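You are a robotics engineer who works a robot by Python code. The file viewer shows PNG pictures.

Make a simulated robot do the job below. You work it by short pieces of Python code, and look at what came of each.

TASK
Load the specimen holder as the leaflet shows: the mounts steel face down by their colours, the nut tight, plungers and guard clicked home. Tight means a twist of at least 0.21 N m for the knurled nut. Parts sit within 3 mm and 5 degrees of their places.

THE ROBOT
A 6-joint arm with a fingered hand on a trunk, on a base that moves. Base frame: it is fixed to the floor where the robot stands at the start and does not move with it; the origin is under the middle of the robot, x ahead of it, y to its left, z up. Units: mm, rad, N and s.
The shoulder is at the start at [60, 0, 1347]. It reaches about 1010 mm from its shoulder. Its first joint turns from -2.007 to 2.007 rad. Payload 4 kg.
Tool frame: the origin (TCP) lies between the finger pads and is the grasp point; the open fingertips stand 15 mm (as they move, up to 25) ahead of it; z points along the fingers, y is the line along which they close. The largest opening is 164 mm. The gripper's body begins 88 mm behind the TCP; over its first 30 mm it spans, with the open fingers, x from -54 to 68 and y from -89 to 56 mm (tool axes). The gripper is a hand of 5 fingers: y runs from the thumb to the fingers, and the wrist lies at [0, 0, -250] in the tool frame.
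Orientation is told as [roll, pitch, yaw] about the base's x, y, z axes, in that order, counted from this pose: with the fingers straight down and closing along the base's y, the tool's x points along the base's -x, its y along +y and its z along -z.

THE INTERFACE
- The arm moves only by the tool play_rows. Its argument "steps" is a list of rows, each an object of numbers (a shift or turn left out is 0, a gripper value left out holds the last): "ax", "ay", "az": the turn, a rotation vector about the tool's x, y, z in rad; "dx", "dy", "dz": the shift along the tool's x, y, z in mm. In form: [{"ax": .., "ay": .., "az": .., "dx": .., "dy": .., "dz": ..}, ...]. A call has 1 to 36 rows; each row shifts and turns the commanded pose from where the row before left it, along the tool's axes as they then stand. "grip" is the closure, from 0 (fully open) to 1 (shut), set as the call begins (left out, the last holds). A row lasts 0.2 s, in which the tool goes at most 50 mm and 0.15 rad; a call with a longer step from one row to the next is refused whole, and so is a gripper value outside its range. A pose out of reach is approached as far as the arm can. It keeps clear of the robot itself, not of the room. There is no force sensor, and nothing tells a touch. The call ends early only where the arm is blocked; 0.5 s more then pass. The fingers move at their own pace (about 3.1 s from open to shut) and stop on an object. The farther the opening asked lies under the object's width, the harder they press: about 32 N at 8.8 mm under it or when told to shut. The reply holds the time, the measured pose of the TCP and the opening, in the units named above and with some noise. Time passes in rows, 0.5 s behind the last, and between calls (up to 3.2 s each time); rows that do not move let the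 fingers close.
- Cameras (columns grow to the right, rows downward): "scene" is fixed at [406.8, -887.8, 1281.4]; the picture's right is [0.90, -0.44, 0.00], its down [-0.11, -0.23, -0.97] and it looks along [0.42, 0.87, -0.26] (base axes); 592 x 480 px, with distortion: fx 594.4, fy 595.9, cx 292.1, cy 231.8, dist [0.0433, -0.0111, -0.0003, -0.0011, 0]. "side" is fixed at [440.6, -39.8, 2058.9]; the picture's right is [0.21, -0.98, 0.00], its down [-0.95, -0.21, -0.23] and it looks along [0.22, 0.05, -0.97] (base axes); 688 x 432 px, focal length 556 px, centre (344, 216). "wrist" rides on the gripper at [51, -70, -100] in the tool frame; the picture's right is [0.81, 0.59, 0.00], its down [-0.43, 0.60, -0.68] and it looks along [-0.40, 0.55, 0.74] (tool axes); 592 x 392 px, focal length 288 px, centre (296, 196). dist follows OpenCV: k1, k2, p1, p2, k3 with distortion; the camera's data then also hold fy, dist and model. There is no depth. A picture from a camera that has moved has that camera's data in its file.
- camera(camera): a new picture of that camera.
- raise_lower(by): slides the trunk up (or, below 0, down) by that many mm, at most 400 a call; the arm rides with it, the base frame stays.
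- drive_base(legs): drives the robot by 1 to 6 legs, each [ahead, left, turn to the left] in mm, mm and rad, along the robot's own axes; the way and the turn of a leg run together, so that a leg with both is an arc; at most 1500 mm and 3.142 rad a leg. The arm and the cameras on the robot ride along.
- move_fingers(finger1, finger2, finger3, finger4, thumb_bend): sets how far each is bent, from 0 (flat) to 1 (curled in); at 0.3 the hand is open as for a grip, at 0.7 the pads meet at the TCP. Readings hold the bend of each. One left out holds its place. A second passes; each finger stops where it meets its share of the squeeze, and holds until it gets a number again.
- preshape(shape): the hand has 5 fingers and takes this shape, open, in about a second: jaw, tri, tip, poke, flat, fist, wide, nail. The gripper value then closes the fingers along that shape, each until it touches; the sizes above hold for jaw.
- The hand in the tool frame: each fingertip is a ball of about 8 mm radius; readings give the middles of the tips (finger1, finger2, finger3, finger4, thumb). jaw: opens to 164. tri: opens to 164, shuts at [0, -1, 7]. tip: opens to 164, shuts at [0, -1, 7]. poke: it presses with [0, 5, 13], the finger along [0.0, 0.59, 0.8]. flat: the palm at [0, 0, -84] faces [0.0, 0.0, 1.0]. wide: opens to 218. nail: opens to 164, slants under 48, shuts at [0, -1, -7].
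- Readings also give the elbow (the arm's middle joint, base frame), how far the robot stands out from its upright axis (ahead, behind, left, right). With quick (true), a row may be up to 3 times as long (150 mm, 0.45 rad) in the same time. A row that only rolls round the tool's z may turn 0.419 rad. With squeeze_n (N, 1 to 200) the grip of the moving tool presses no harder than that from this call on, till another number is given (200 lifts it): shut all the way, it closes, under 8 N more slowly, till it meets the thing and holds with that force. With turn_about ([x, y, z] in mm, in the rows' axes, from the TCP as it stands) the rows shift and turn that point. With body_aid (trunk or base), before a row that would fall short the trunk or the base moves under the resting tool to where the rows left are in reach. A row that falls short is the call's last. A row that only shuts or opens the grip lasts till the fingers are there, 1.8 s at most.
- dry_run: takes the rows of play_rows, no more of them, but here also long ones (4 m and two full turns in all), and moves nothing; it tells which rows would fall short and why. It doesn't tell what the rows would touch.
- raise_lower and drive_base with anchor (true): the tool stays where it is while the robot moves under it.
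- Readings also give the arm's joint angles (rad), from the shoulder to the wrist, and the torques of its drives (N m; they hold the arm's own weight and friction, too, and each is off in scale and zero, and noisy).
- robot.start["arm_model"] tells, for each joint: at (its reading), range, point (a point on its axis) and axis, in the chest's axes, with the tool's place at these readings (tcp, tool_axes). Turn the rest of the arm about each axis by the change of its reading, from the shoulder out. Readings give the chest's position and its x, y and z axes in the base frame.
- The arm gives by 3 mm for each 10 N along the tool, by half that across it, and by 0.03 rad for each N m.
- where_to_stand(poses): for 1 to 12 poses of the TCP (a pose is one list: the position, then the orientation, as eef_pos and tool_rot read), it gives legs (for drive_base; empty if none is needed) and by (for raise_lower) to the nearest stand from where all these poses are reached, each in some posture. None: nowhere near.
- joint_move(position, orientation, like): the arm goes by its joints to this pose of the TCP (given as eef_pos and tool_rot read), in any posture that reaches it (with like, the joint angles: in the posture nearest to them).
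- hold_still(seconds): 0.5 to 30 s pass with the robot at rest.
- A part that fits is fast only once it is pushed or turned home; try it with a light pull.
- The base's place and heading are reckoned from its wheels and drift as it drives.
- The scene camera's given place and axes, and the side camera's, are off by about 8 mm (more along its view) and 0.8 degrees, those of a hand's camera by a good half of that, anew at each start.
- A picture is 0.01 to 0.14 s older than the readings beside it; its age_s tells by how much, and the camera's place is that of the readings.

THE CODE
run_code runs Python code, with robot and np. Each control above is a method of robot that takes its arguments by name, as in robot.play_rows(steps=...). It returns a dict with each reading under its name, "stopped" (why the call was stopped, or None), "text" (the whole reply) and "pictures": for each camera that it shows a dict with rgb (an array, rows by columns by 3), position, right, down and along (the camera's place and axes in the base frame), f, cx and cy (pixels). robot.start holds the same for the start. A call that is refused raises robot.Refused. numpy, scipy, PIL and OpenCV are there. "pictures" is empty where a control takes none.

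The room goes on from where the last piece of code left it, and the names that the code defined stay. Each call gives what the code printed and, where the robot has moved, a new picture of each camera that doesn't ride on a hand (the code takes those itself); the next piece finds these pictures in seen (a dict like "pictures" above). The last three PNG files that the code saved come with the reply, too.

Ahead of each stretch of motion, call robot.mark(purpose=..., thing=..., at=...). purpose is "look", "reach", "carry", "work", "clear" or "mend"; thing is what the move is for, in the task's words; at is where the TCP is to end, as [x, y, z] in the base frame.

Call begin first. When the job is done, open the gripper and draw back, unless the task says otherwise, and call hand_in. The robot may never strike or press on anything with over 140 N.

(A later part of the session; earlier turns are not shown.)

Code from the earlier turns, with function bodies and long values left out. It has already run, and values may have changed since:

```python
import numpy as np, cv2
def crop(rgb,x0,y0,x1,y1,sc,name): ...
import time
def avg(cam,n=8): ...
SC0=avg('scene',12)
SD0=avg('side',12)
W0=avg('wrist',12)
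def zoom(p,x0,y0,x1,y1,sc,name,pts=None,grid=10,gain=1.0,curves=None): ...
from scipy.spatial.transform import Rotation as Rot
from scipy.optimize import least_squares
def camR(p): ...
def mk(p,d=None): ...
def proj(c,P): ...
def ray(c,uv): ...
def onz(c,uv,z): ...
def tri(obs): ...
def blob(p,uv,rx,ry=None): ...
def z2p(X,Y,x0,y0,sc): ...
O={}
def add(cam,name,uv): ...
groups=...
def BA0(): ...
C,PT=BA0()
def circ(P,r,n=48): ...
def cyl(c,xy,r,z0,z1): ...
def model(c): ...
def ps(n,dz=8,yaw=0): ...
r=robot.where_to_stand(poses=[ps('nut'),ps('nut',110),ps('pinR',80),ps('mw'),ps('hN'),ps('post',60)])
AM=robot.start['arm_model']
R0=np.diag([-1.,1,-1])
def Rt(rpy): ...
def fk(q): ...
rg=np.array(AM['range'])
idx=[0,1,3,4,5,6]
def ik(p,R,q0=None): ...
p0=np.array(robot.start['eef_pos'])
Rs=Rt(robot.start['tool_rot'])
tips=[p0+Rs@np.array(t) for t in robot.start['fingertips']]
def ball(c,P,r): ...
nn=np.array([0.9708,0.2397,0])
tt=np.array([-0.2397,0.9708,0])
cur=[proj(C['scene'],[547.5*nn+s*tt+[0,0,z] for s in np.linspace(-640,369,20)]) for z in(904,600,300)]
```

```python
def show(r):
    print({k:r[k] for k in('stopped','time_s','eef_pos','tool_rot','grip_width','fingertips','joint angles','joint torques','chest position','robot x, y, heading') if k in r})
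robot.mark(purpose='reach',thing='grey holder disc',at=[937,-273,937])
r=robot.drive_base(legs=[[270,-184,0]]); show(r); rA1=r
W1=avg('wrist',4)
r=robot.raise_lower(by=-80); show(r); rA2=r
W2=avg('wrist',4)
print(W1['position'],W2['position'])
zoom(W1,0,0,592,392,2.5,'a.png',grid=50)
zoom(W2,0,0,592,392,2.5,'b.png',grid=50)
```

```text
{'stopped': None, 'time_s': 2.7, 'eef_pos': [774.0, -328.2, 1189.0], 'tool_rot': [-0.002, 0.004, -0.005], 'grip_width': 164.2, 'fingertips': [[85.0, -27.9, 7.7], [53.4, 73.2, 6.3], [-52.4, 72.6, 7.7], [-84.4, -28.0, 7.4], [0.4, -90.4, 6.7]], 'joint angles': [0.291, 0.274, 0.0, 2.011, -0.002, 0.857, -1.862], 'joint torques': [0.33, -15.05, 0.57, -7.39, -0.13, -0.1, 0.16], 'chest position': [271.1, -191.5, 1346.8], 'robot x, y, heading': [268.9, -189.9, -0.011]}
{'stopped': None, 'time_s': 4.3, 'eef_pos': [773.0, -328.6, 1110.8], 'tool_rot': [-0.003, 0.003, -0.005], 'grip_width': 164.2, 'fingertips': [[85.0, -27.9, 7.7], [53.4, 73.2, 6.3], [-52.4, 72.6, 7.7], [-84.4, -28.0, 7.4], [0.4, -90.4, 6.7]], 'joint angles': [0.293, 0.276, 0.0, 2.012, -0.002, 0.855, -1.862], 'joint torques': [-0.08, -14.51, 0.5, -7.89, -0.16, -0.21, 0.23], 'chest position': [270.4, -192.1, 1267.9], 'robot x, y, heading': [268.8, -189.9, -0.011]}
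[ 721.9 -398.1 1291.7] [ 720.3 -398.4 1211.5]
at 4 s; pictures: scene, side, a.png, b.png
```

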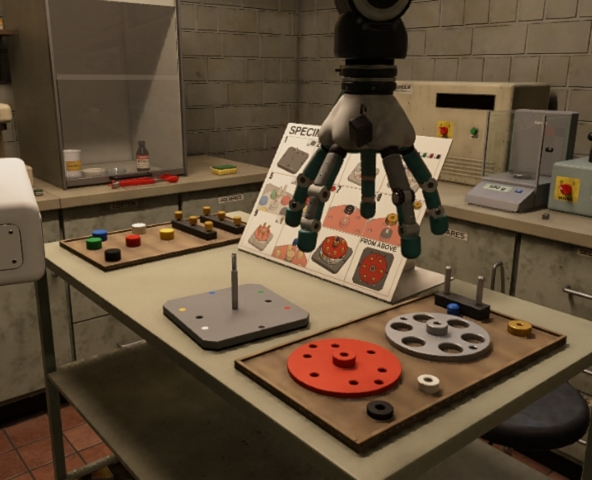

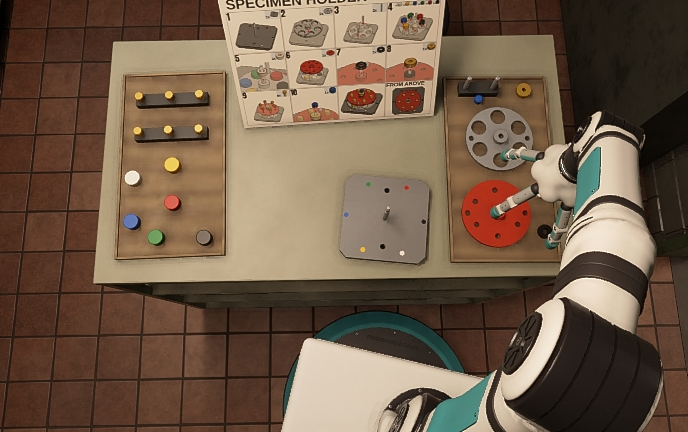

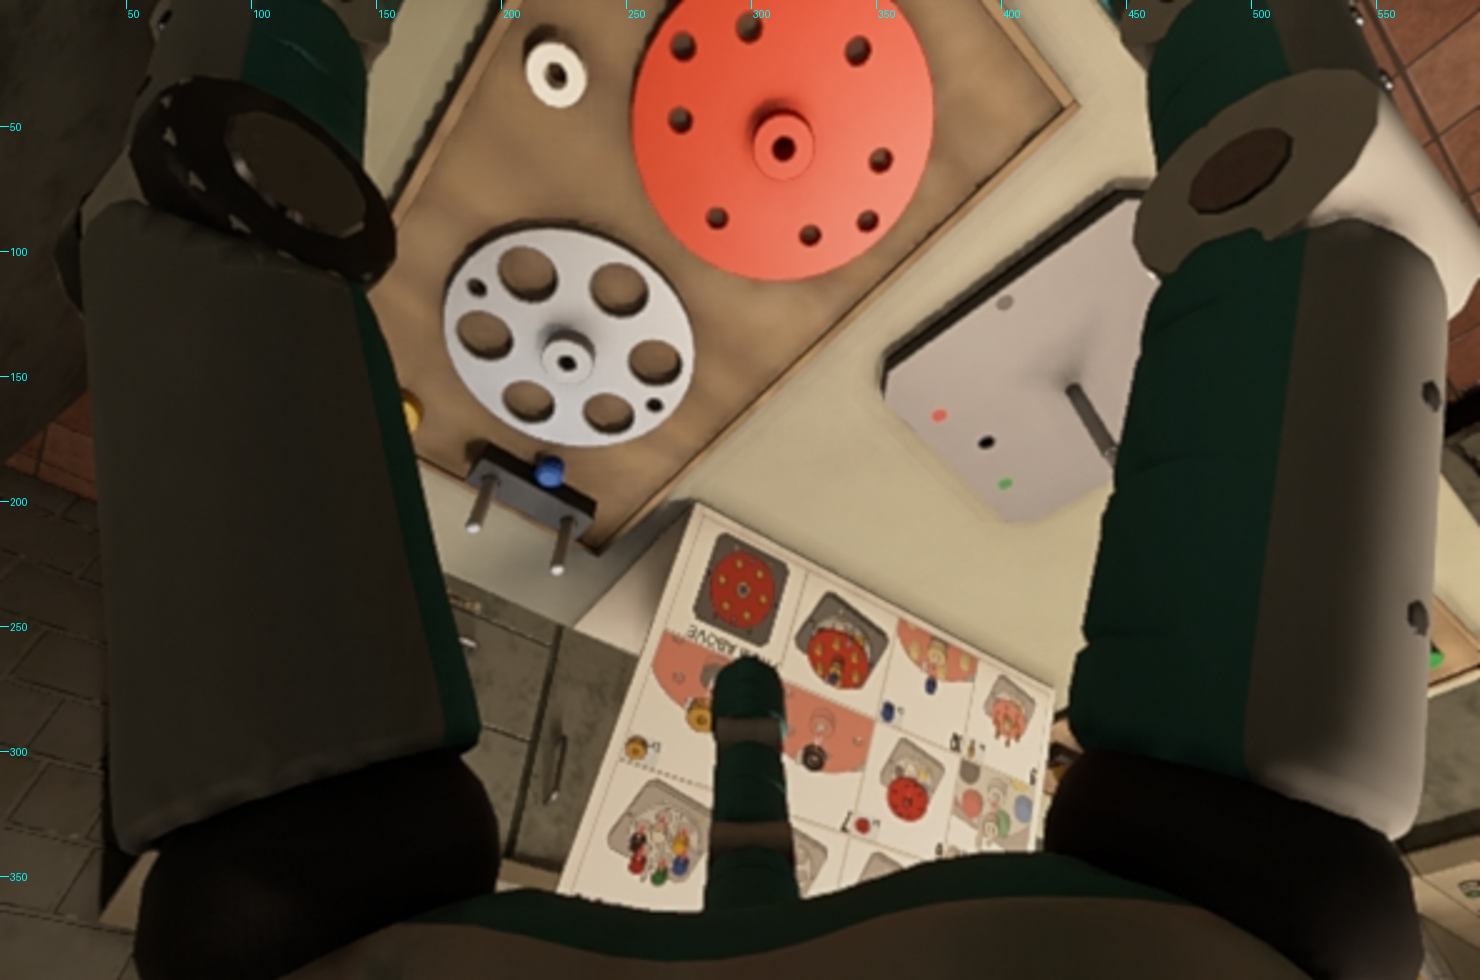

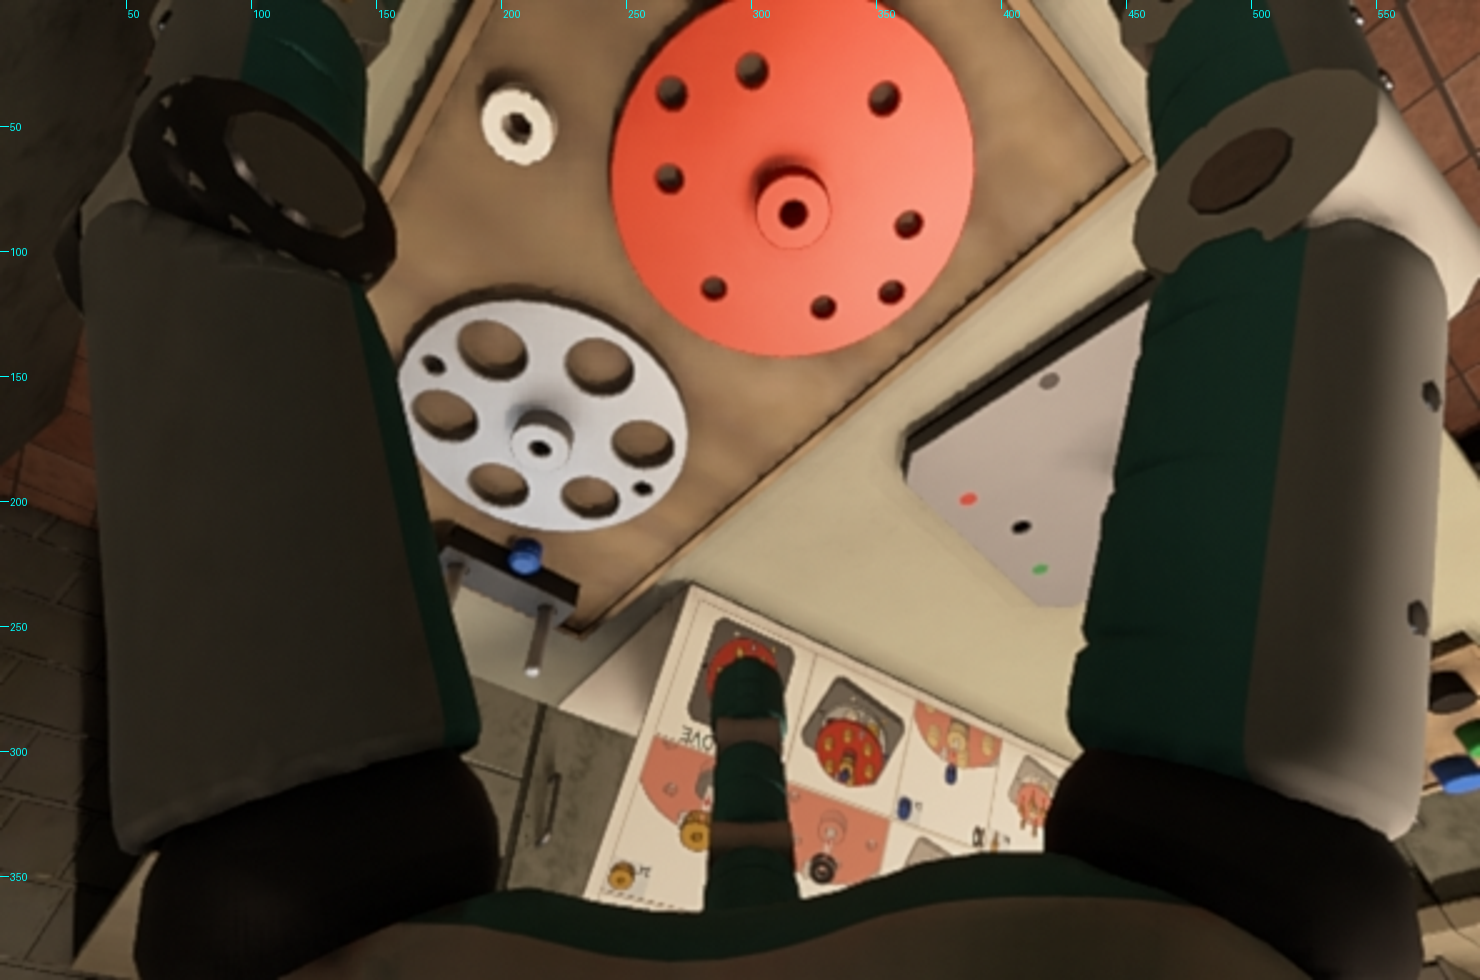

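```python
from scipy.ndimage import map_coordinates
def Rz(a): return Rot.from_rotvec([0,0,a]).as_matrix()
# nominal wrist mount
ca,sa=np.cos(np.radians(-54)),np.sin(np.radians(-54))
Mt=np.array([51.,-70,-100]); al=np.array([-0.3971+0.0012,0.5477-0.0022,0.7365]); 
al=np.array([-ca*0.6757,-sa*0.6757,0.7372]); al/=np.linalg.norm(al); ri=np.array([-sa,ca,0]); MR=np.array([ri,np.cross(al,ri),al]).T
print(MR.T.round(3), (R0.T@camR(W0)).T.round(3))
def wcam(p,R,m):
    t=p+R@(Mt+m[:3]); Rc=R@MR@Rot.from_rotvec(m[3:6]).as_matrix()
    return dict(R=Rc,t=t,f=288.1,fy=288.1,cx=295.5,cy=195.5,dist=None)
def edges(img,uv,nrm,k=2.5,pol=None):
    s=np.arange(-k-1,k+1.01,0.25)
    X=uv[:,None,0]+s*nrm[:,None,0]; Y=uv[:,None,1]+s*nrm[:,None,1]
    v=np.stack([map_coordinates(img[...,i],[Y,X],order=1,mode='nearest') for i in range(3)],-1)
    g=v[:,4:]-v[:,:-4]; sm=s[2:-2]; m=np.linalg.norm(g,axis=2)
    if pol is not None: m=np.clip(g@(np.array(pol,float)/np.linalg.norm(pol)),0,None)
    mm=m*np.exp(-0.5*(sm/(k*1.0))**2); j=mm.argmax(1); off=np.zeros(len(uv)); st=np.zeros(len(uv))
    for i in range(len(uv)):
        lo=max(j[i]-5,0); hi=min(j[i]+6,len(sm)); w=np.clip(m[i,lo:hi]-0.5*m[i,j[i]],0,None)
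        if w.sum()>0: off[i]=(w*sm[lo:hi]).sum()/w.sum(); st[i]=m[i,j[i]]
    H,Wd=img.shape[:2]; st[(uv[:,0]<3)|(uv[:,1]<3)|(uv[:,0]>Wd-4)|(uv[:,1]>H-4)]=0
    return off,st
def fitcurves(fun,x0,imgs,ks=(3,2,1.5),minst=8,prior=None,scale=0.3):
    # fun(x)-> list of (image index, uv polyline, keep mask or None, pol)
    x=np.array(x0,float); imgs=[(i['rgb'] if isinstance(i,dict) else i).astype(float) for i in imgs]
    for k in ks:
        T=[]
        for ii,uv,keep,pol in fun(x):
            tg=np.gradient(uv,axis=0); tg/=np.linalg.norm(tg,axis=1)[:,None]+1e-9; nr=np.c_[tg[:,1],-tg[:,0]]
            if np.linalg.norm(uv[0]-uv[-1])<1e-6 and ((uv-uv.mean(0))*nr).sum()<0: nr=-nr
            off,st=edges(imgs[ii],uv,nr,k,pol); ok=st>minst
            if keep is not None: ok&=keep
            T.append((uv+off[:,None]*nr,nr,ok,np.sqrt(np.clip(st/40,0,1))))
        def res(y):
            r=[(((c[1]-e)*nr).sum(1)*w)[ok] for c,(e,nr,ok,w) in zip(fun(y),T)]
            if prior is not None: r.append(prior(y))
            return np.concatenate(r)
        s=least_squares(res,x,loss='cauchy',f_scale=scale,x_scale='jac'); x=s.x
    return x,dict(n=len(s.fun),med=float(np.median(abs(s.fun)).round(2)),pts=np.concatenate([e[ok] for e,nr,ok,w in T]))
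def fitcirc(c,p,P,r,free=True,ks=(3,2,1.5),keep=None,pol=None,n=48):
    f=lambda x:[(0,proj(c,circ([x[0],x[1],P[2]],x[2] if free else r,n)),keep,pol)]
    x,inf=fitcurves(f,[P[0],P[1],r],[p],ks,prior=lambda y:np.array([(y[2]-r)*0.05]))
    Q=np.array([x[0],x[1],P[2]]); return Q,x[2],inf,proj(c,Q)
V={'w0':dict(p=np.array([503.5,-134,1190.5]),R=R0.copy(),st=0,img=W0),
   'w1':dict(p=np.array([773.3,-328.3,1190.5]),R=Rz(-0.008)@R0,st=1,img=W1),
   'w2':dict(p=np.array([773.3,-328.3,1110.5]),R=Rz(-0.008)@R0,st=1,img=W2)}
mount=np.zeros(6)
for v,L in (('w1',dict(r_hub=(784,148),r_pL=(867,220),r_pR=(683,45),r_0=(717,217),r_1=(810,235),r_2=(881,159),r_3=(858,50),r_4=(749,27),r_5=(680,119),g_hub=(567,362),g_pL=(654,405),g_pR=(477,287),spacer=(556,74),pinL=(557,570),pinR=(472,528),dk=(1005,302),dr=(939,415),hF=(986,442),dg=(1005,483))),
            ('w2',dict(r_hub=(793,213),r_pL=(891,292),r_pR=(672,93),r_0=(713,288),r_1=(822,307),r_2=(908,224),r_3=(884,98),r_4=(752,70),r_5=(669,178),g_hub=(540,448),g_pL=(643,488),g_pR=(433,364),spacer=(519,127),pinL=(532,672),dk=(1049,381),dr=(968,498),hF=(1021,527),dg=(1040,569)))):
    c=wcam(V[v]['p'],V[v]['R'],mount)
    for n,uv in L.items():
        uv=z2p(*uv,0,0,2.5)
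        if n[:3]!='pin':
            Q,r_,inf,u2=fitcirc(c,V[v]['img'],onz(c,uv,PT[n][2]),5.3,ks=(2,1.5)); print(v,n,round(r_,2),(u2-uv).round(1),inf['med']); uv=u2
        add(v,n,uv)
FIX={}
def stT(s,p,R):
    M=Rot.from_rotvec([s[4],s[5],s[3]]).as_matrix(); o=np.array([750,-100,950.]); return o+M@(p-o)+s[:3],M@R
BAx={}
def BA(verbose=True):
    global C,PT,mount,ST
    names=[n for n in O if len(O[n])>=2 or n in PT]; vs=list(V); sts=sorted({V[v]['st'] for v in vs})
    keys=['side','scene','mount']+[('st',s) for s in sts]+vs
    x0=np.r_[np.concatenate([BAx.get(k,np.zeros(6)) for k in keys]),np.concatenate([PT[n] for n in names])]; nk=6*len(keys)
    byc={}
    for i,n in enumerate(names):
        for c,uv in O[n].items(): byc.setdefault(c,[]).append((i,uv))
    byc={c:(np.array([a for a,b in L]),np.array([b for a,b in L])) for c,L in byc.items()}
    gi=[[names.index(n) for n in g] for g in groups.values()]
    def un(x):
        D=dict(zip(keys,x[:nk].reshape(-1,6))); Cc={'side':mk(SD0,D['side']),'scene':mk(SC0,D['scene'])}; TP={}
        for v in vs:
            p,R=stT(D[('st',V[v]['st'])],V[v]['p'],V[v]['R']); p=p+D[v][:3]; R=Rot.from_rotvec(D[v][3:]).as_matrix()@R
            Cc[v]=wcam(p,R,D['mount']); TP[v]=(p,R)
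        return D,Cc,x[nk:].reshape(-1,3),TP
    def res(x):
        D,Cc,P,TP=un(x); r=[]
        for c,(ii,uv) in byc.items(): r.append(((proj(Cc[c],P[ii])-uv)/0.2).ravel())
        for g in gi: z=P[g,2]; r.append((z-z.mean())/0.1)
        r+=[D['side']/[5,5,8,.008,.008,.008],D['scene']/[5,5,8,.008,.008,.008],D['mount']/[3,3,3,.005,.005,.005]]
        for s in sts: r.append(D[('st',s)]/([.7,.7,.7,.001,.001,.001] if s==0 else [10,10,.7,.02,.001,.001]))
        for v in vs: r.append(D[v]/[.5,.5,.5,.002,.002,.002])
        r.append((x[nk:]-x0[nk:])/50)
        return np.concatenate(r)
    s=least_squares(res,x0,x_scale='jac',loss='soft_l1',max_nfev=25); D,Cc,P,TP=un(s.x); BAx.update(D)
    C=Cc; PT.update(dict(zip(names,P))); mount=D['mount']; ST={s_:D[('st',s_)] for s_ in sts}
    for v in vs: V[v]['true']=TP[v]
    if verbose:
        print('cost',round(s.cost,1))
        for k in keys: print(k,D[k][:3].round(2),D[k][3:].round(4))
        for c,(ii,uv) in byc.items():
            e=np.linalg.norm(proj(Cc[c],P[ii])-uv,axis=1); print(c,len(e),'med %.2f'%np.median(e),[(names[i],round(x,1)) for i,x in zip(ii,e) if x>0.6])
t=time.time();BA();print(time.time()-t)
print({n:PT[n].round(1).tolist() for n in PT})
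```

```text
[[ 0.809  0.588  0.   ]
 [-0.433  0.596 -0.676]
 [-0.397  0.547  0.737]] [[ 0.809  0.588 -0.001]
 [-0.434  0.595 -0.676]
 [-0.397  0.548  0.736]]
w1 r_hub 5.45 [-0.   0.4] 0.04
w1 r_pL 5.66 [0.3 0.6] 0.04
w1 r_pR 5.71 [0.1 0.8] 0.05
w1 r_0 5.72 [0.1 0.6] 0.06
w1 r_1 5.72 [0.1 0.2] 0.06
w1 r_2 5.85 [-0.1  0.6] 0.06
w1 r_3 5.84 [-0.   0.5] 0.07
w1 r_4 5.89 [0.1 0.3] 0.06
w1 r_5 5.74 [0.2 0.6] 0.04
w1 g_hub 5.05 [0.1 0.6] 0.05
w1 g_pL 5.09 [0.3 0.1] 0.05
w1 g_pR 5.22 [0.  0.3] 0.11
w1 spacer 5.15 [-0.  1.] 0.19
w1 dk 4.67 [-0.   0.4] 0.06
w1 dr 4.38 [0.2 0.2] 0.04
w1 hF 4.73 [0.3 0.3] 0.05
w1 dg 4.44 [0.2 0.4] 0.04
w2 r_hub 5.54 [0.2 0.5] 0.05
w2 r_pL 5.72 [0.2 0.2] 0.05
w2 r_pR 5.76 [-0.   0.3] 0.1
w2 r_0 5.69 [0.4 0.3] 0.04
w2 r_1 5.7 [0.6 0.3] 0.05
w2 r_2 5.81 [0.3 0.3] 0.08
w2 r_3 5.89 [0.1 0.5] 0.06
w2 r_4 5.91 [0.1 0.5] 0.07
w2 r_5 5.73 [0.2 0.4] 0.08
w2 g_hub 5.05 [0.1 0.3] 0.11
w2 g_pL 4.98 [-0.   0.3] 0.09
w2 g_pR 5.25 [0.4 0.4] 0.14
w2 spacer 5.27 [-0.7  0.6] 0.18
w2 dk 4.65 [0.2 0.1] 0.07
w2 dr 4.37 [0.2 0.5] 0.03
w2 hF 4.81 [0.2 0.1] 0.05
w2 dg 4.26 [0.1 0.2] 0.04
cost 32.4
side [-3.98  2.64 -6.21] [-0.006   0.0005 -0.0079]
scene [ 0.02  2.07 -4.08] [-0.0029  0.0018 -0.0081]
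mount [-1.72 -0.41 -0.37] [ 0.0026 -0.0025  0.001 ]
('st', 0) [ 0.09 -0.03 -0.06] [-0.0001  0.0001  0.0002]
('st', 1) [-1.64  2.22  0.08] [ 0.0008 -0.0003 -0.0002]
w0 [ 0.05 -0.02 -0.03] [ 0.0003  0.001  -0.0003]
w1 [ 0.01  0.21 -0.52] [-0.0004  0.0003 -0.    ]
w2 [-0.02 -0.2   0.67] [-0.0003 -0.0011  0.    ]
side 38 med 0.07 []
scene 38 med 0.10 [('dk', np.float64(1.0))]
w0 19 med 0.08 []
w1 19 med 0.08 []
w2 18 med 0.07 []
1.1727542877197266
{'dg': [773.4, -16.6, 915.9], 'dr': [784.1, -98.1, 916.0], 'db': [697.5, 15.0, 915.9], 'dk': [718.9, -148.2, 915.9], 'dy': [632.0, -35.0, 915.9], 'dw': [642.8, -116.6, 915.9], 'hF': [768.7, -58.8, 915.9], 'hN': [647.3, -74.5, 915.9], 'post': [708.4, -66.3, 1007.0], 'r_hub': [771.8, -294.7, 928.0], 'r_pL': [758.1, -235.3, 915.9], 'r_pR': [785.3, -354.3, 915.9], 'r_0': [820.6, -283.6, 915.9], 'r_1': [786.5, -247.0, 915.9], 'r_2': [737.7, -258.1, 916.0], 'r_3': [722.9, -305.9, 916.0], 'r_4': [757.0, -342.6, 915.9], 'r_5': [805.8, -331.4, 916.0], 'g_hub': [938.3, -273.3, 931.9], 'g_pL': [924.7, -213.8, 917.8], 'g_pR': [951.7, -333.0, 917.8], 'nut': [1062.6, -308.0, 920.9], 'spacer': [838.8, -380.5, 919.9], 'washer': [755.5, -401.1, 916.3], 'pinL': [1034.7, -178.8, 973.7], 'pinR': [1048.2, -237.7, 973.7], 'my': [720.4, 402.8, 926.8], 'mw': [673.3, 476.9, 926.8], 'mr': [640.2, 379.0, 926.8], 'mb': [582.2, 450.6, 926.8], 'mg': [561.1, 391.1, 926.8], 'mk': [582.9, 293.0, 926.8], 'p0': [849.4, 510.7, 945.6], 'p1': [866.3, 448.0, 945.6], 'p2': [883.2, 384.7, 945.6], 'p3': [771.9, 489.4, 945.6], 'p4': [789.0, 426.5, 945.6], 'p5': [806.5, 363.7, 945.6]}
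at 4 s; pictures: none, as the robot has not moved
```

```python
CMD=dict(p=V['w2']['p'].copy(),yaw=-0.008,st=1)
def w2c(P,yaw):
    s=ST[CMD['st']]; M=Rot.from_rotvec([s[4],s[5],s[3]]).as_matrix(); o=np.array([750,-100,950.])
    return o+M.T@(np.asarray(P,float)-s[:3]-o),yaw-s[3]
def c2w():
    p,R=stT(ST[CMD['st']],CMD['p'],Rz(CMD['yaw'])@R0); return p,CMD['yaw']+ST[CMD['st']][3]
def plan(wps,v=42,a=14,blend=40,wmax=0.14,vend=None):
    k=v/wmax; Pn=[np.r_[CMD['p'],CMD['yaw']*k]]+[np.r_[w[:3],w[3]*k] for w in wps]
    Pn=[Pn[0]]+[b for a_,b in zip(Pn[:-1],Pn[1:]) if np.linalg.norm(b-a_)>1e-6]
    nrm=lambda d:np.maximum(np.linalg.norm(d[...,:3],axis=-1),abs(d[...,3]))
    G=[Pn[0]]
    for i in range(1,len(Pn)-1):
        A,B,D=Pn[i-1:i+2]; bl=blend[i-1] if hasattr(blend,'__len__') else blend
        l1,l2=nrm(B-A),nrm(D-B); e1=B+(A-B)*min(bl/l1,0.5 if i>1 else 0.9); e2=B+(D-B)*min(bl/l2,0.5 if i<len(Pn)-2 else 0.9)
        for u in np.linspace(0,1,25): G.append((1-u)**2*e1+2*u*(1-u)*B+u*u*e2)
    G.append(Pn[-1]); G=np.array(G); S=np.r_[0,np.cumsum(nrm(np.diff(G,axis=0))+1e-9)]; L=S[-1]
    n=1
    while True:
        i=np.arange(n); vv=np.minimum(v,np.minimum(a*(i+0.7),a*(n-i-0.5)))
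        if vv.sum()>=L: break
        n+=1
    s=np.cumsum(vv)/vv.sum()*L
    Q=np.stack([np.interp(s,S,G[:,j]) for j in range(4)],1); Q[:,3]/=k
    return Q
def rows_of(Q):
    p,y=CMD['p'].copy(),CMD['yaw']; rows=[]
    for q in Q:
        d=(Rz(y)@R0).T@(q[:3]-p); rows.append(dict(dx=float(d[0]),dy=float(d[1]),dz=float(d[2]),az=float(-(q[3]-y)))); p,y=q[:3],q[3]
    return rows
LOG=[]
def play(Q,pre=0,post=0,quiet=False,**kw):
    Q=list(Q); cur=np.r_[CMD['p'],CMD['yaw']]; Q=[cur]*pre+Q; Q=Q+[Q[-1]]*post
    for i in range(0,len(Q),36):
        ch=Q[i:i+36]; r=robot.play_rows(steps=rows_of(ch),**kw); kw={}
        CMD['p']=np.array(ch[-1][:3]); CMD['yaw']=float(ch[-1][3]); LOG.append((CMD['p'].copy(),CMD['yaw'],r))
        if r['stopped']: print('STOPPED',r['text']); raise RuntimeError('stopped')
    global LAST; LAST=r
    if not quiet:
        print('t',r['time_s'],'rows',len(Q),'cmd(w)',c2w()[0].round(1),round(np.degrees(c2w()[1]),1),'read-cmd',(np.array(r['eef_pos'])-CMD['p']).round(1),(np.array(r['tool_rot'][:2])).round(3),round((r['tool_rot'][2]-CMD['yaw']+np.pi)%(2*np.pi)-np.pi,3),'w',r['grip_width'],'tq',r['joint torques'])
    return r
def W(P,yawdeg):
    p,y=w2c(P,np.radians(yawdeg)); return np.r_[p,y]
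def go(wl,pre=0,post=0,v=42,a=14,blend=40,**kw):
    return play(plan([W(w[:3],w[3]) for w in wl],v=v,a=a,blend=blend),pre=pre,post=post,**kw)
def gw(w): return float(np.clip(1-w/164.,0,1))
def view(name,n=4):
    img=avg('wrist',n); V_=dict(p=CMD['p'].copy(),R=Rz(CMD['yaw'])@R0,st=CMD['st'],img=img,r=LAST)
    VV[name]=V_; p,R=stT(ST[CMD['st']],V_['p'],V_['R']); return img,wcam(p,R,mount)
VV={}
g=PT['g_hub']
Q=plan([W([g[0],g[1],1020],-42),W([g[0],g[1],972],-42)],blend=60)
print(len(Q)); print(robot.dry_run(steps=rows_of(Q))['text'])
r=play(Q,grip=gw(52),post=1); show(r)
img,c=view('w3')
def discmodel(c,xy,z,ang,r_hole=16):
    L=[proj(c,circ([xy[0],xy[1],z],73.3)),proj(c,circ([xy[0],xy[1],z+14],15)),proj(c,circ([xy[0],xy[1],z+14],5.3))]
    for k in range(6): a=ang+np.radians(30+60*k); L.append(proj(c,circ([xy[0]+50*np.cos(a),xy[1]+50*np.sin(a),z],r_hole)))
    for k in range(2): a=ang+np.pi*k; L.append(proj(c,circ([xy[0]+61.1*np.cos(a),xy[1]+61.1*np.sin(a),z],5.2)))
    return L
d=PT['g_pR']-PT['g_pL']; gang=np.arctan2(d[1],d[0]); print(np.degrees(gang))
zoom(img,0,0,592,392,2.5,'a.png',grid=50,curves=discmodel(c,g,917.8,gang))
```

```text
9
every row is in reach
fingertips at the last pose, as now bent (base frame): [[856.0, -240.0, 965.0], [947.0, -186.0, 965.0], [1026.0, -257.0, 964.0], [983.0, -354.0, 965.0], [878.0, -343.0, 965.0]]
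t 7.3 rows 10 cmd(w) [ 938.3 -273.3  972. ] -42.0 read-cmd [-1.5  0.3  1.5] [-0.006  0.   ] 0.005 w 53.0 tq [0.5, -24.03, 0.65, -6.98, -0.08, -0.15, 0.16]
{'stopped': None, 'time_s': 7.3, 'eef_pos': [938.3, -275.4, 973.3], 'tool_rot': [-0.006, 0.0, -0.729], 'grip_width': 53.0, 'fingertips': [[32.7, -9.7, 7.9], [20.4, 27.1, 7.0], [-20.3, 26.4, 7.7], [-32.1, -11.9, 7.0], [-0.1, -33.7, 6.9]], 'joint angles': [0.129, 0.85, 0.0, 1.471, -0.005, 0.822, -0.974], 'joint torques': [0.5, -24.03, 0.65, -6.98, -0.08, -0.15, 0.16], 'chest position': [271.7, -191.4, 1267.9], 'robot x, y, heading': [268.9, -189.9, -0.011]}
-77.26024640394546
at 7 s; pictures: scene, side, a.png
```

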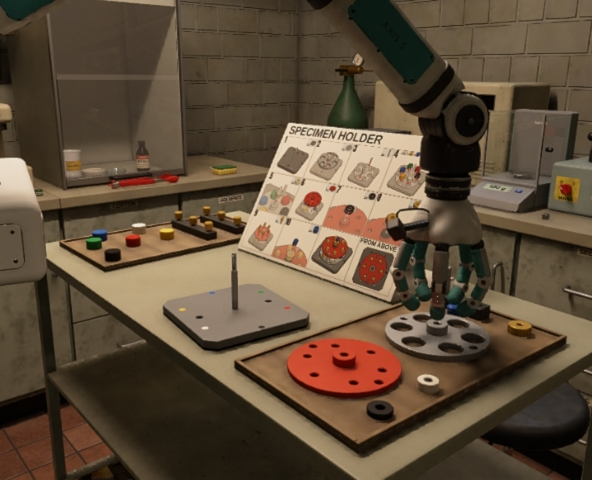

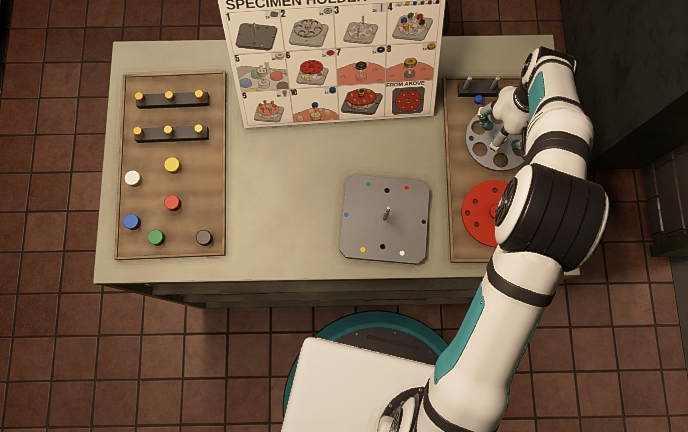

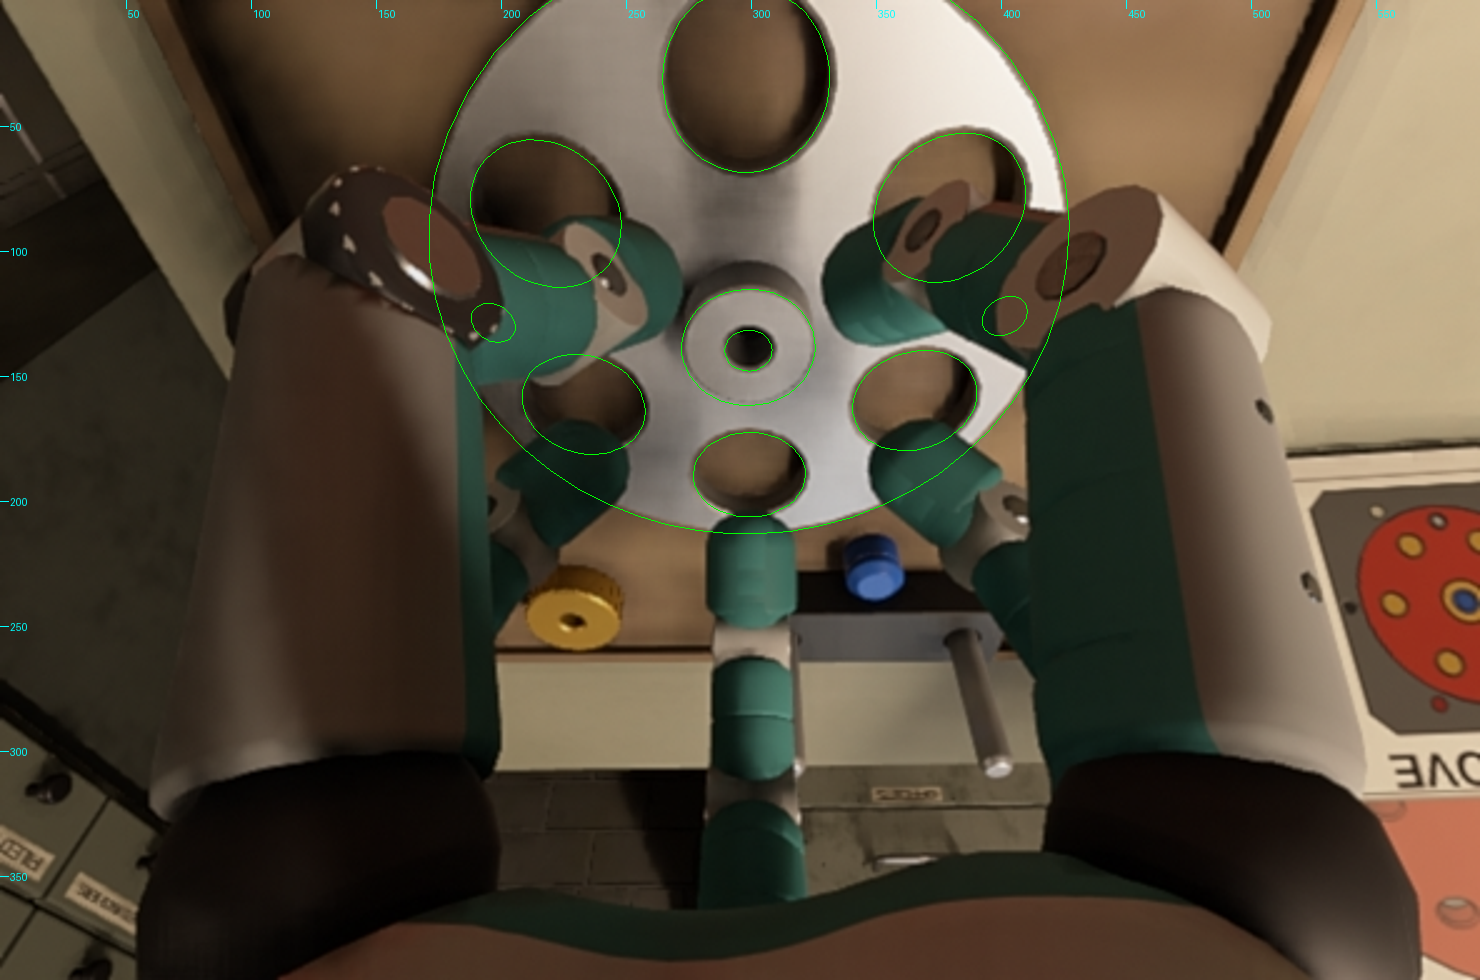

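```python
V['w3']=VV['w3']
def holes_of(xy,ang,R=50,off=30): return [np.array([xy[0]+R*np.cos(ang+np.radians(off+60*k)),xy[1]+R*np.sin(ang+np.radians(off+60*k))]) for k in range(6)]
def obs_circle(vn,name,P,r,keep=None,ks=(3,2,1.5),pol=None,verbose=True):
    c=C[vn] if vn in C else wcam(*stT(ST[VV[vn]['st']],VV[vn]['p'],VV[vn]['R']),mount)
    img={'side':SD0,'scene':SC0}.get(vn) or (V[vn] if vn in V else VV[vn])['img']
    Q,r_,inf,uv=fitcirc(c,img,P,r,ks=ks,keep=keep,pol=pol)
    if verbose: print(vn,name,(Q-P)[:2].round(2),'r',round(r_,2),inf['n'],inf['med'])
    add(vn,name,uv); PT.setdefault(name,np.array(P,float)); return uv,inf
H=holes_of(g,gang)
for k,h in enumerate(H): print(k,proj(c,[*h,917.8]).round())
pts=[]
for k,h in enumerate(H):
    for vn in('side','scene','w1','w2'): obs_circle(vn,'gh%d'%k,np.array([*h,917.8]),16.3,ks=(1.5,1.2),verbose=vn=='w2')
    uv,inf=obs_circle('w3','gh%d'%k,np.array([*h,917.8]),16.3); pts+=list(inf['pts'])
uv,inf=obs_circle('w3','g_hub',PT['g_hub'],5.3); pts+=list(inf['pts'])
groups['g']=['g_pL','g_pR']+['gh%d'%k for k in range(6)]
zoom(img,190,190,420,320,6,'a.png',grid=10,pts=[proj(c,PT[n]) for n in('nut','pinL','pinR')],gain=1.3)
zoom(img,170,0,430,215,5,'b.png',grid=10,pts=pts)
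S1=avg('scene',4); zoom(S1,370,170,530,345,7,'c.png',gain=1.5)
```

```text
0 [233. 162.]
1 [299. 190.]
2 [365. 161.]
3 [379.  85.]
4 [298.  34.]
5 [218.  87.]
w2 gh0 [-0.15 -0.23] r 16.33 50 0.11
w3 gh0 [-0.82  0.55] r 16.38 30 0.19
w2 gh1 [-0.09 -0.28] r 16.28 50 0.12
w3 gh1 [-1.36 -0.27] r 16.24 49 0.22
w2 gh2 [-0.11 -0.24] r 16.28 50 0.09
w3 gh2 [-0.27 -0.16] r 16.85 39 0.14
w2 gh3 [-0.24 -0.22] r 16.41 50 0.08
w3 gh3 [-0.22  0.09] r 16.97 33 0.15
w2 gh4 [-0.37 -0.22] r 16.48 50 0.09
w3 gh4 [-0.09  0.75] r 16.69 39 0.37
w2 gh5 [-0.35 -0.17] r 16.43 50 0.1
w3 gh5 [-1.12  0.71] r 16.25 32 0.19
w3 g_hub [-1.1  -0.01] r 5.42 50 0.19
at 7 s; pictures: a.png, b.png, c.png
```

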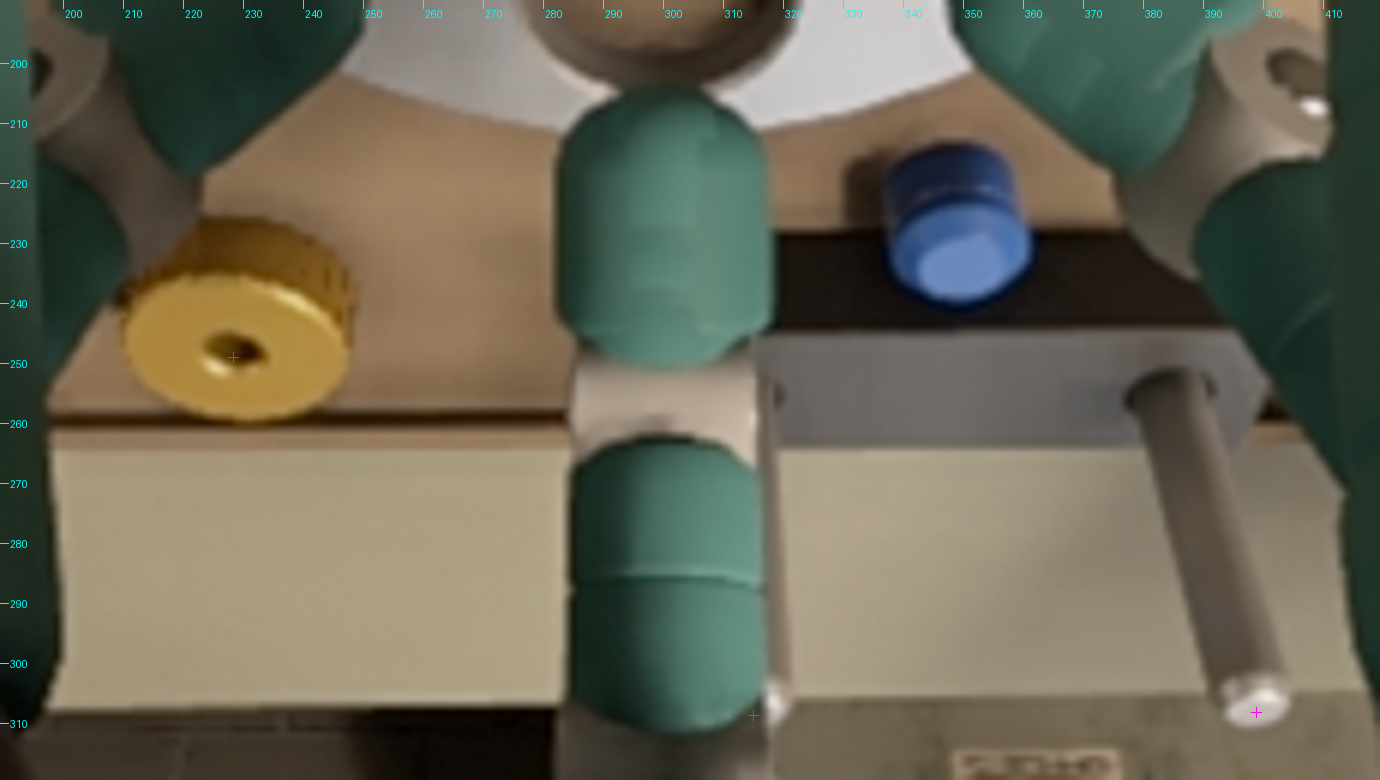

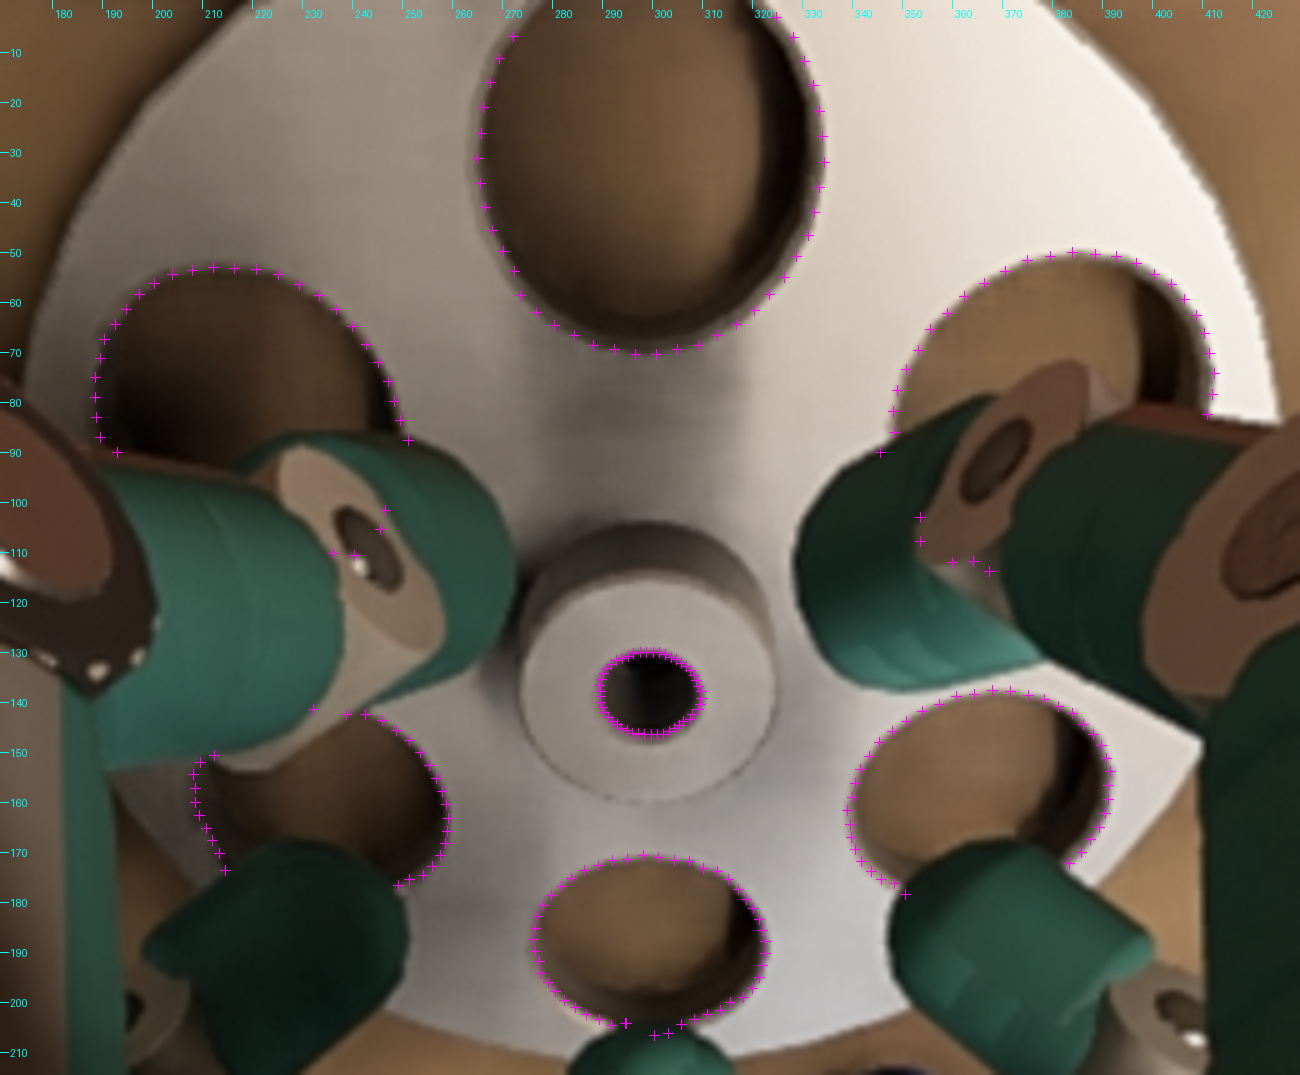

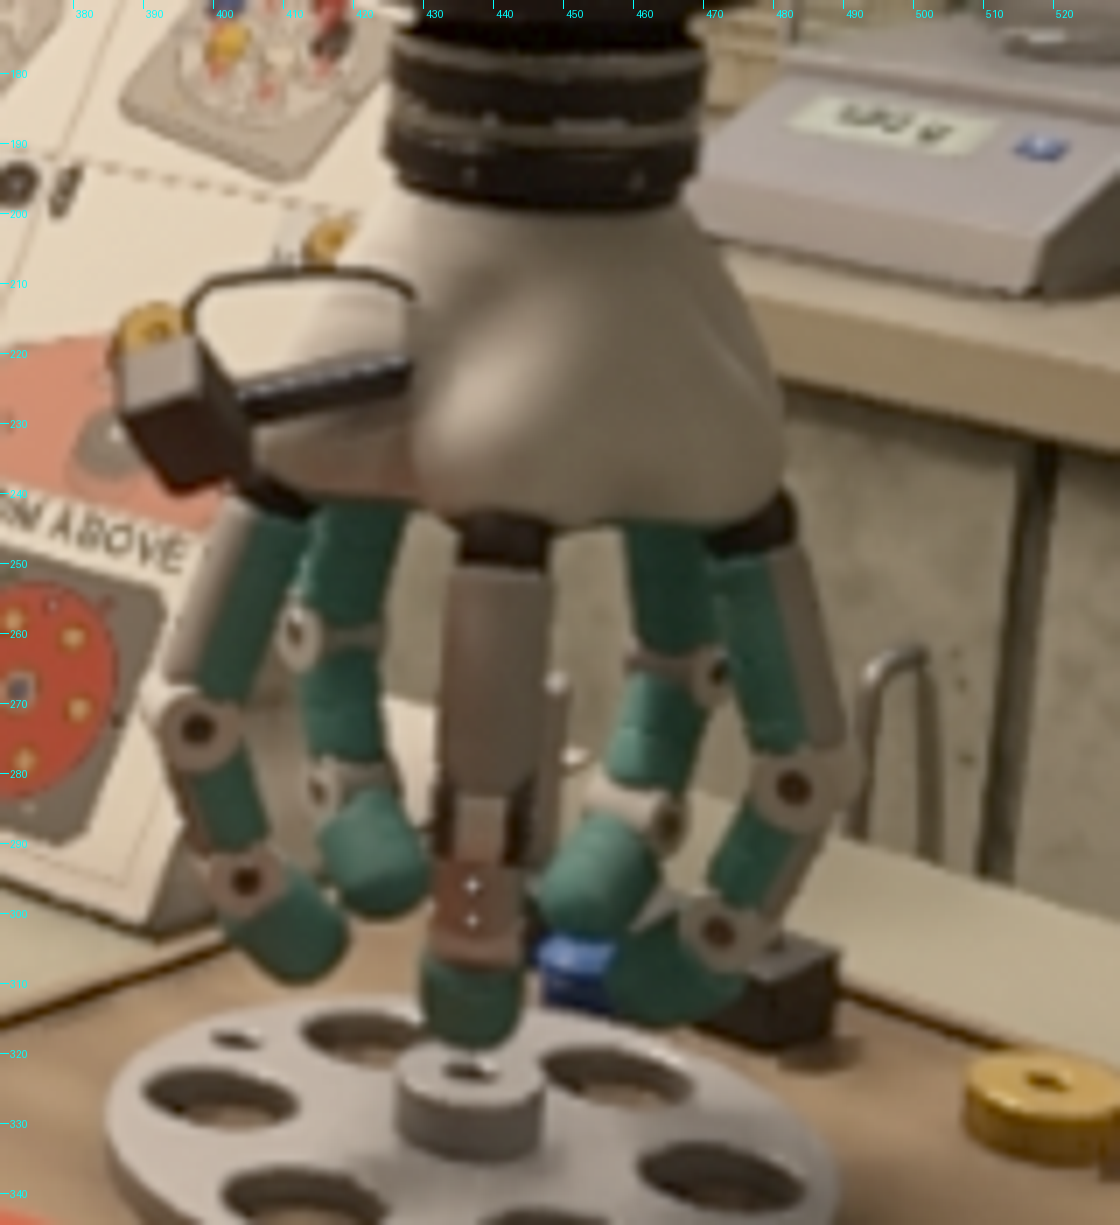

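```python
for k in(0,3,5): O['gh%d'%k].pop('w3')
add('w3','pinL',z2p(1256,702,190,190,6)); add('w3','nut',z2p(236,355,190,190,6))
BA()
print(V['w3']['true'][0],c2w(),PT['g_hub'],PT['g_pL'],PT['hN'],PT['post'])
```

```text
cost 43.3
side [ -6.21   2.76 -10.13] [-0.005   0.0011 -0.008 ]
scene [ 1.31  3.04 -7.34] [-0.0032  0.0018 -0.0079]
mount [-2.01  0.26 -0.44] [ 0.0041 -0.002   0.0014]
('st', 0) [ 0.06 -0.02 -0.08] [-0.0001  0.0002  0.0001]
('st', 1) [-0.16  1.04  0.1 ] [ 0.0015 -0.0003 -0.    ]
w0 [ 0.03 -0.01 -0.04] [ 0.0008  0.0004 -0.0004]
w1 [ 0.07  0.25 -0.5 ] [-0.0002  0.0002 -0.0006]
w2 [-0.08 -0.2   0.33] [-0.0004 -0.0012 -0.0007]
w3 [ 0.01 -0.03  0.13] [0.0001 0.0012 0.0018]
side 44 med 0.07 []
scene 44 med 0.10 [('dk', np.float64(1.0))]
w0 19 med 0.08 []
w1 25 med 0.07 []
w2 24 med 0.08 []
w3 6 med 0.19 []
[ 939.87097568 -274.4099656   972.12154276] (array([ 939.86009814, -274.37929286,  971.98839071]), np.float64(-0.7324208602192482)) [ 940.62411518 -273.68807385  929.72936302] [ 927.55695562 -213.32111742  915.13319475] [648.39512817 -73.17980094 913.42262025] [ 709.82973623  -64.98549199 1005.06204842]
at 7 s; pictures: none, as the robot has not moved
```

```python
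ANG=np.radians([-18,54,126,198,270])
def tipsT(rr,z): return np.c_[rr*np.cos(ANG),rr*np.sin(ANG),np.full(5,z)]
def ballarc(c,P,r,dirw,half=70,n=25):
    d=P-c['t']; L=np.linalg.norm(d); d=d/L; u=dirw-d*(dirw@d); u/=np.linalg.norm(u); v=np.cross(d,u); a=np.radians(np.linspace(-half,half,n))
    return proj(c,P+r/np.sqrt(1-(r/L)**2)*(np.outer(np.cos(a),u)+np.outer(np.sin(a),v)))
p3,R3=V['w3']['true']
def ldir(k,sl=45): sl=np.radians(sl); return np.array([-np.cos(ANG[k])*np.sin(sl),-np.sin(ANG[k])*np.sin(sl),np.cos(sl)])
def fun(x):
    T=tipsT(x[3],x[2])+[x[0],x[1],0]; L=[]
    for k in range(5):
        P=p3+R3@T[k]
        L.append((0,ballarc(C['w3'],P,x[4],R3@ldir(k)),None,None))
        L.append((1,ballarc(C['scene'],P,x[4],R3@ldir(k)),None,None))
    return L
x,inf=fitcurves(fun,[0,0,6,35.4,10],[V['w3']['img'],S1],ks=(3,2,1.5)); print(x,inf['n'],inf['med'])
zoom(V['w3']['img'],190,70,410,260,5,'a.png',curves=[c_[1] for c_ in fun(x) if c_[0]==0])
zoom(S1,385,265,495,340,10,'b.png',curves=[c_[1] for c_ in fun(x) if c_[0]==1],gain=1.5)
print(np.linalg.norm(PT['hN']-PT['hF']),np.linalg.norm(PT['g_pL']-PT['g_pR']),np.linalg.norm(PT['r_0']-PT['r_3']),np.linalg.norm(PT['db']-PT['dk']),np.linalg.norm(PT['p0']-PT['p2']),np.linalg.norm(PT['pinL']-PT['pinR']))
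```

```text
[1.91581817e-02 4.97027136e-01 1.24525536e+01 3.66225433e+01
 1.00405141e+01] 235 0.24
123.05678540439185 123.03621433666943 100.83879418368927 165.50129275820595 131.1101948293234 60.79584179146093
at 7 s; pictures: a.png, b.png
```

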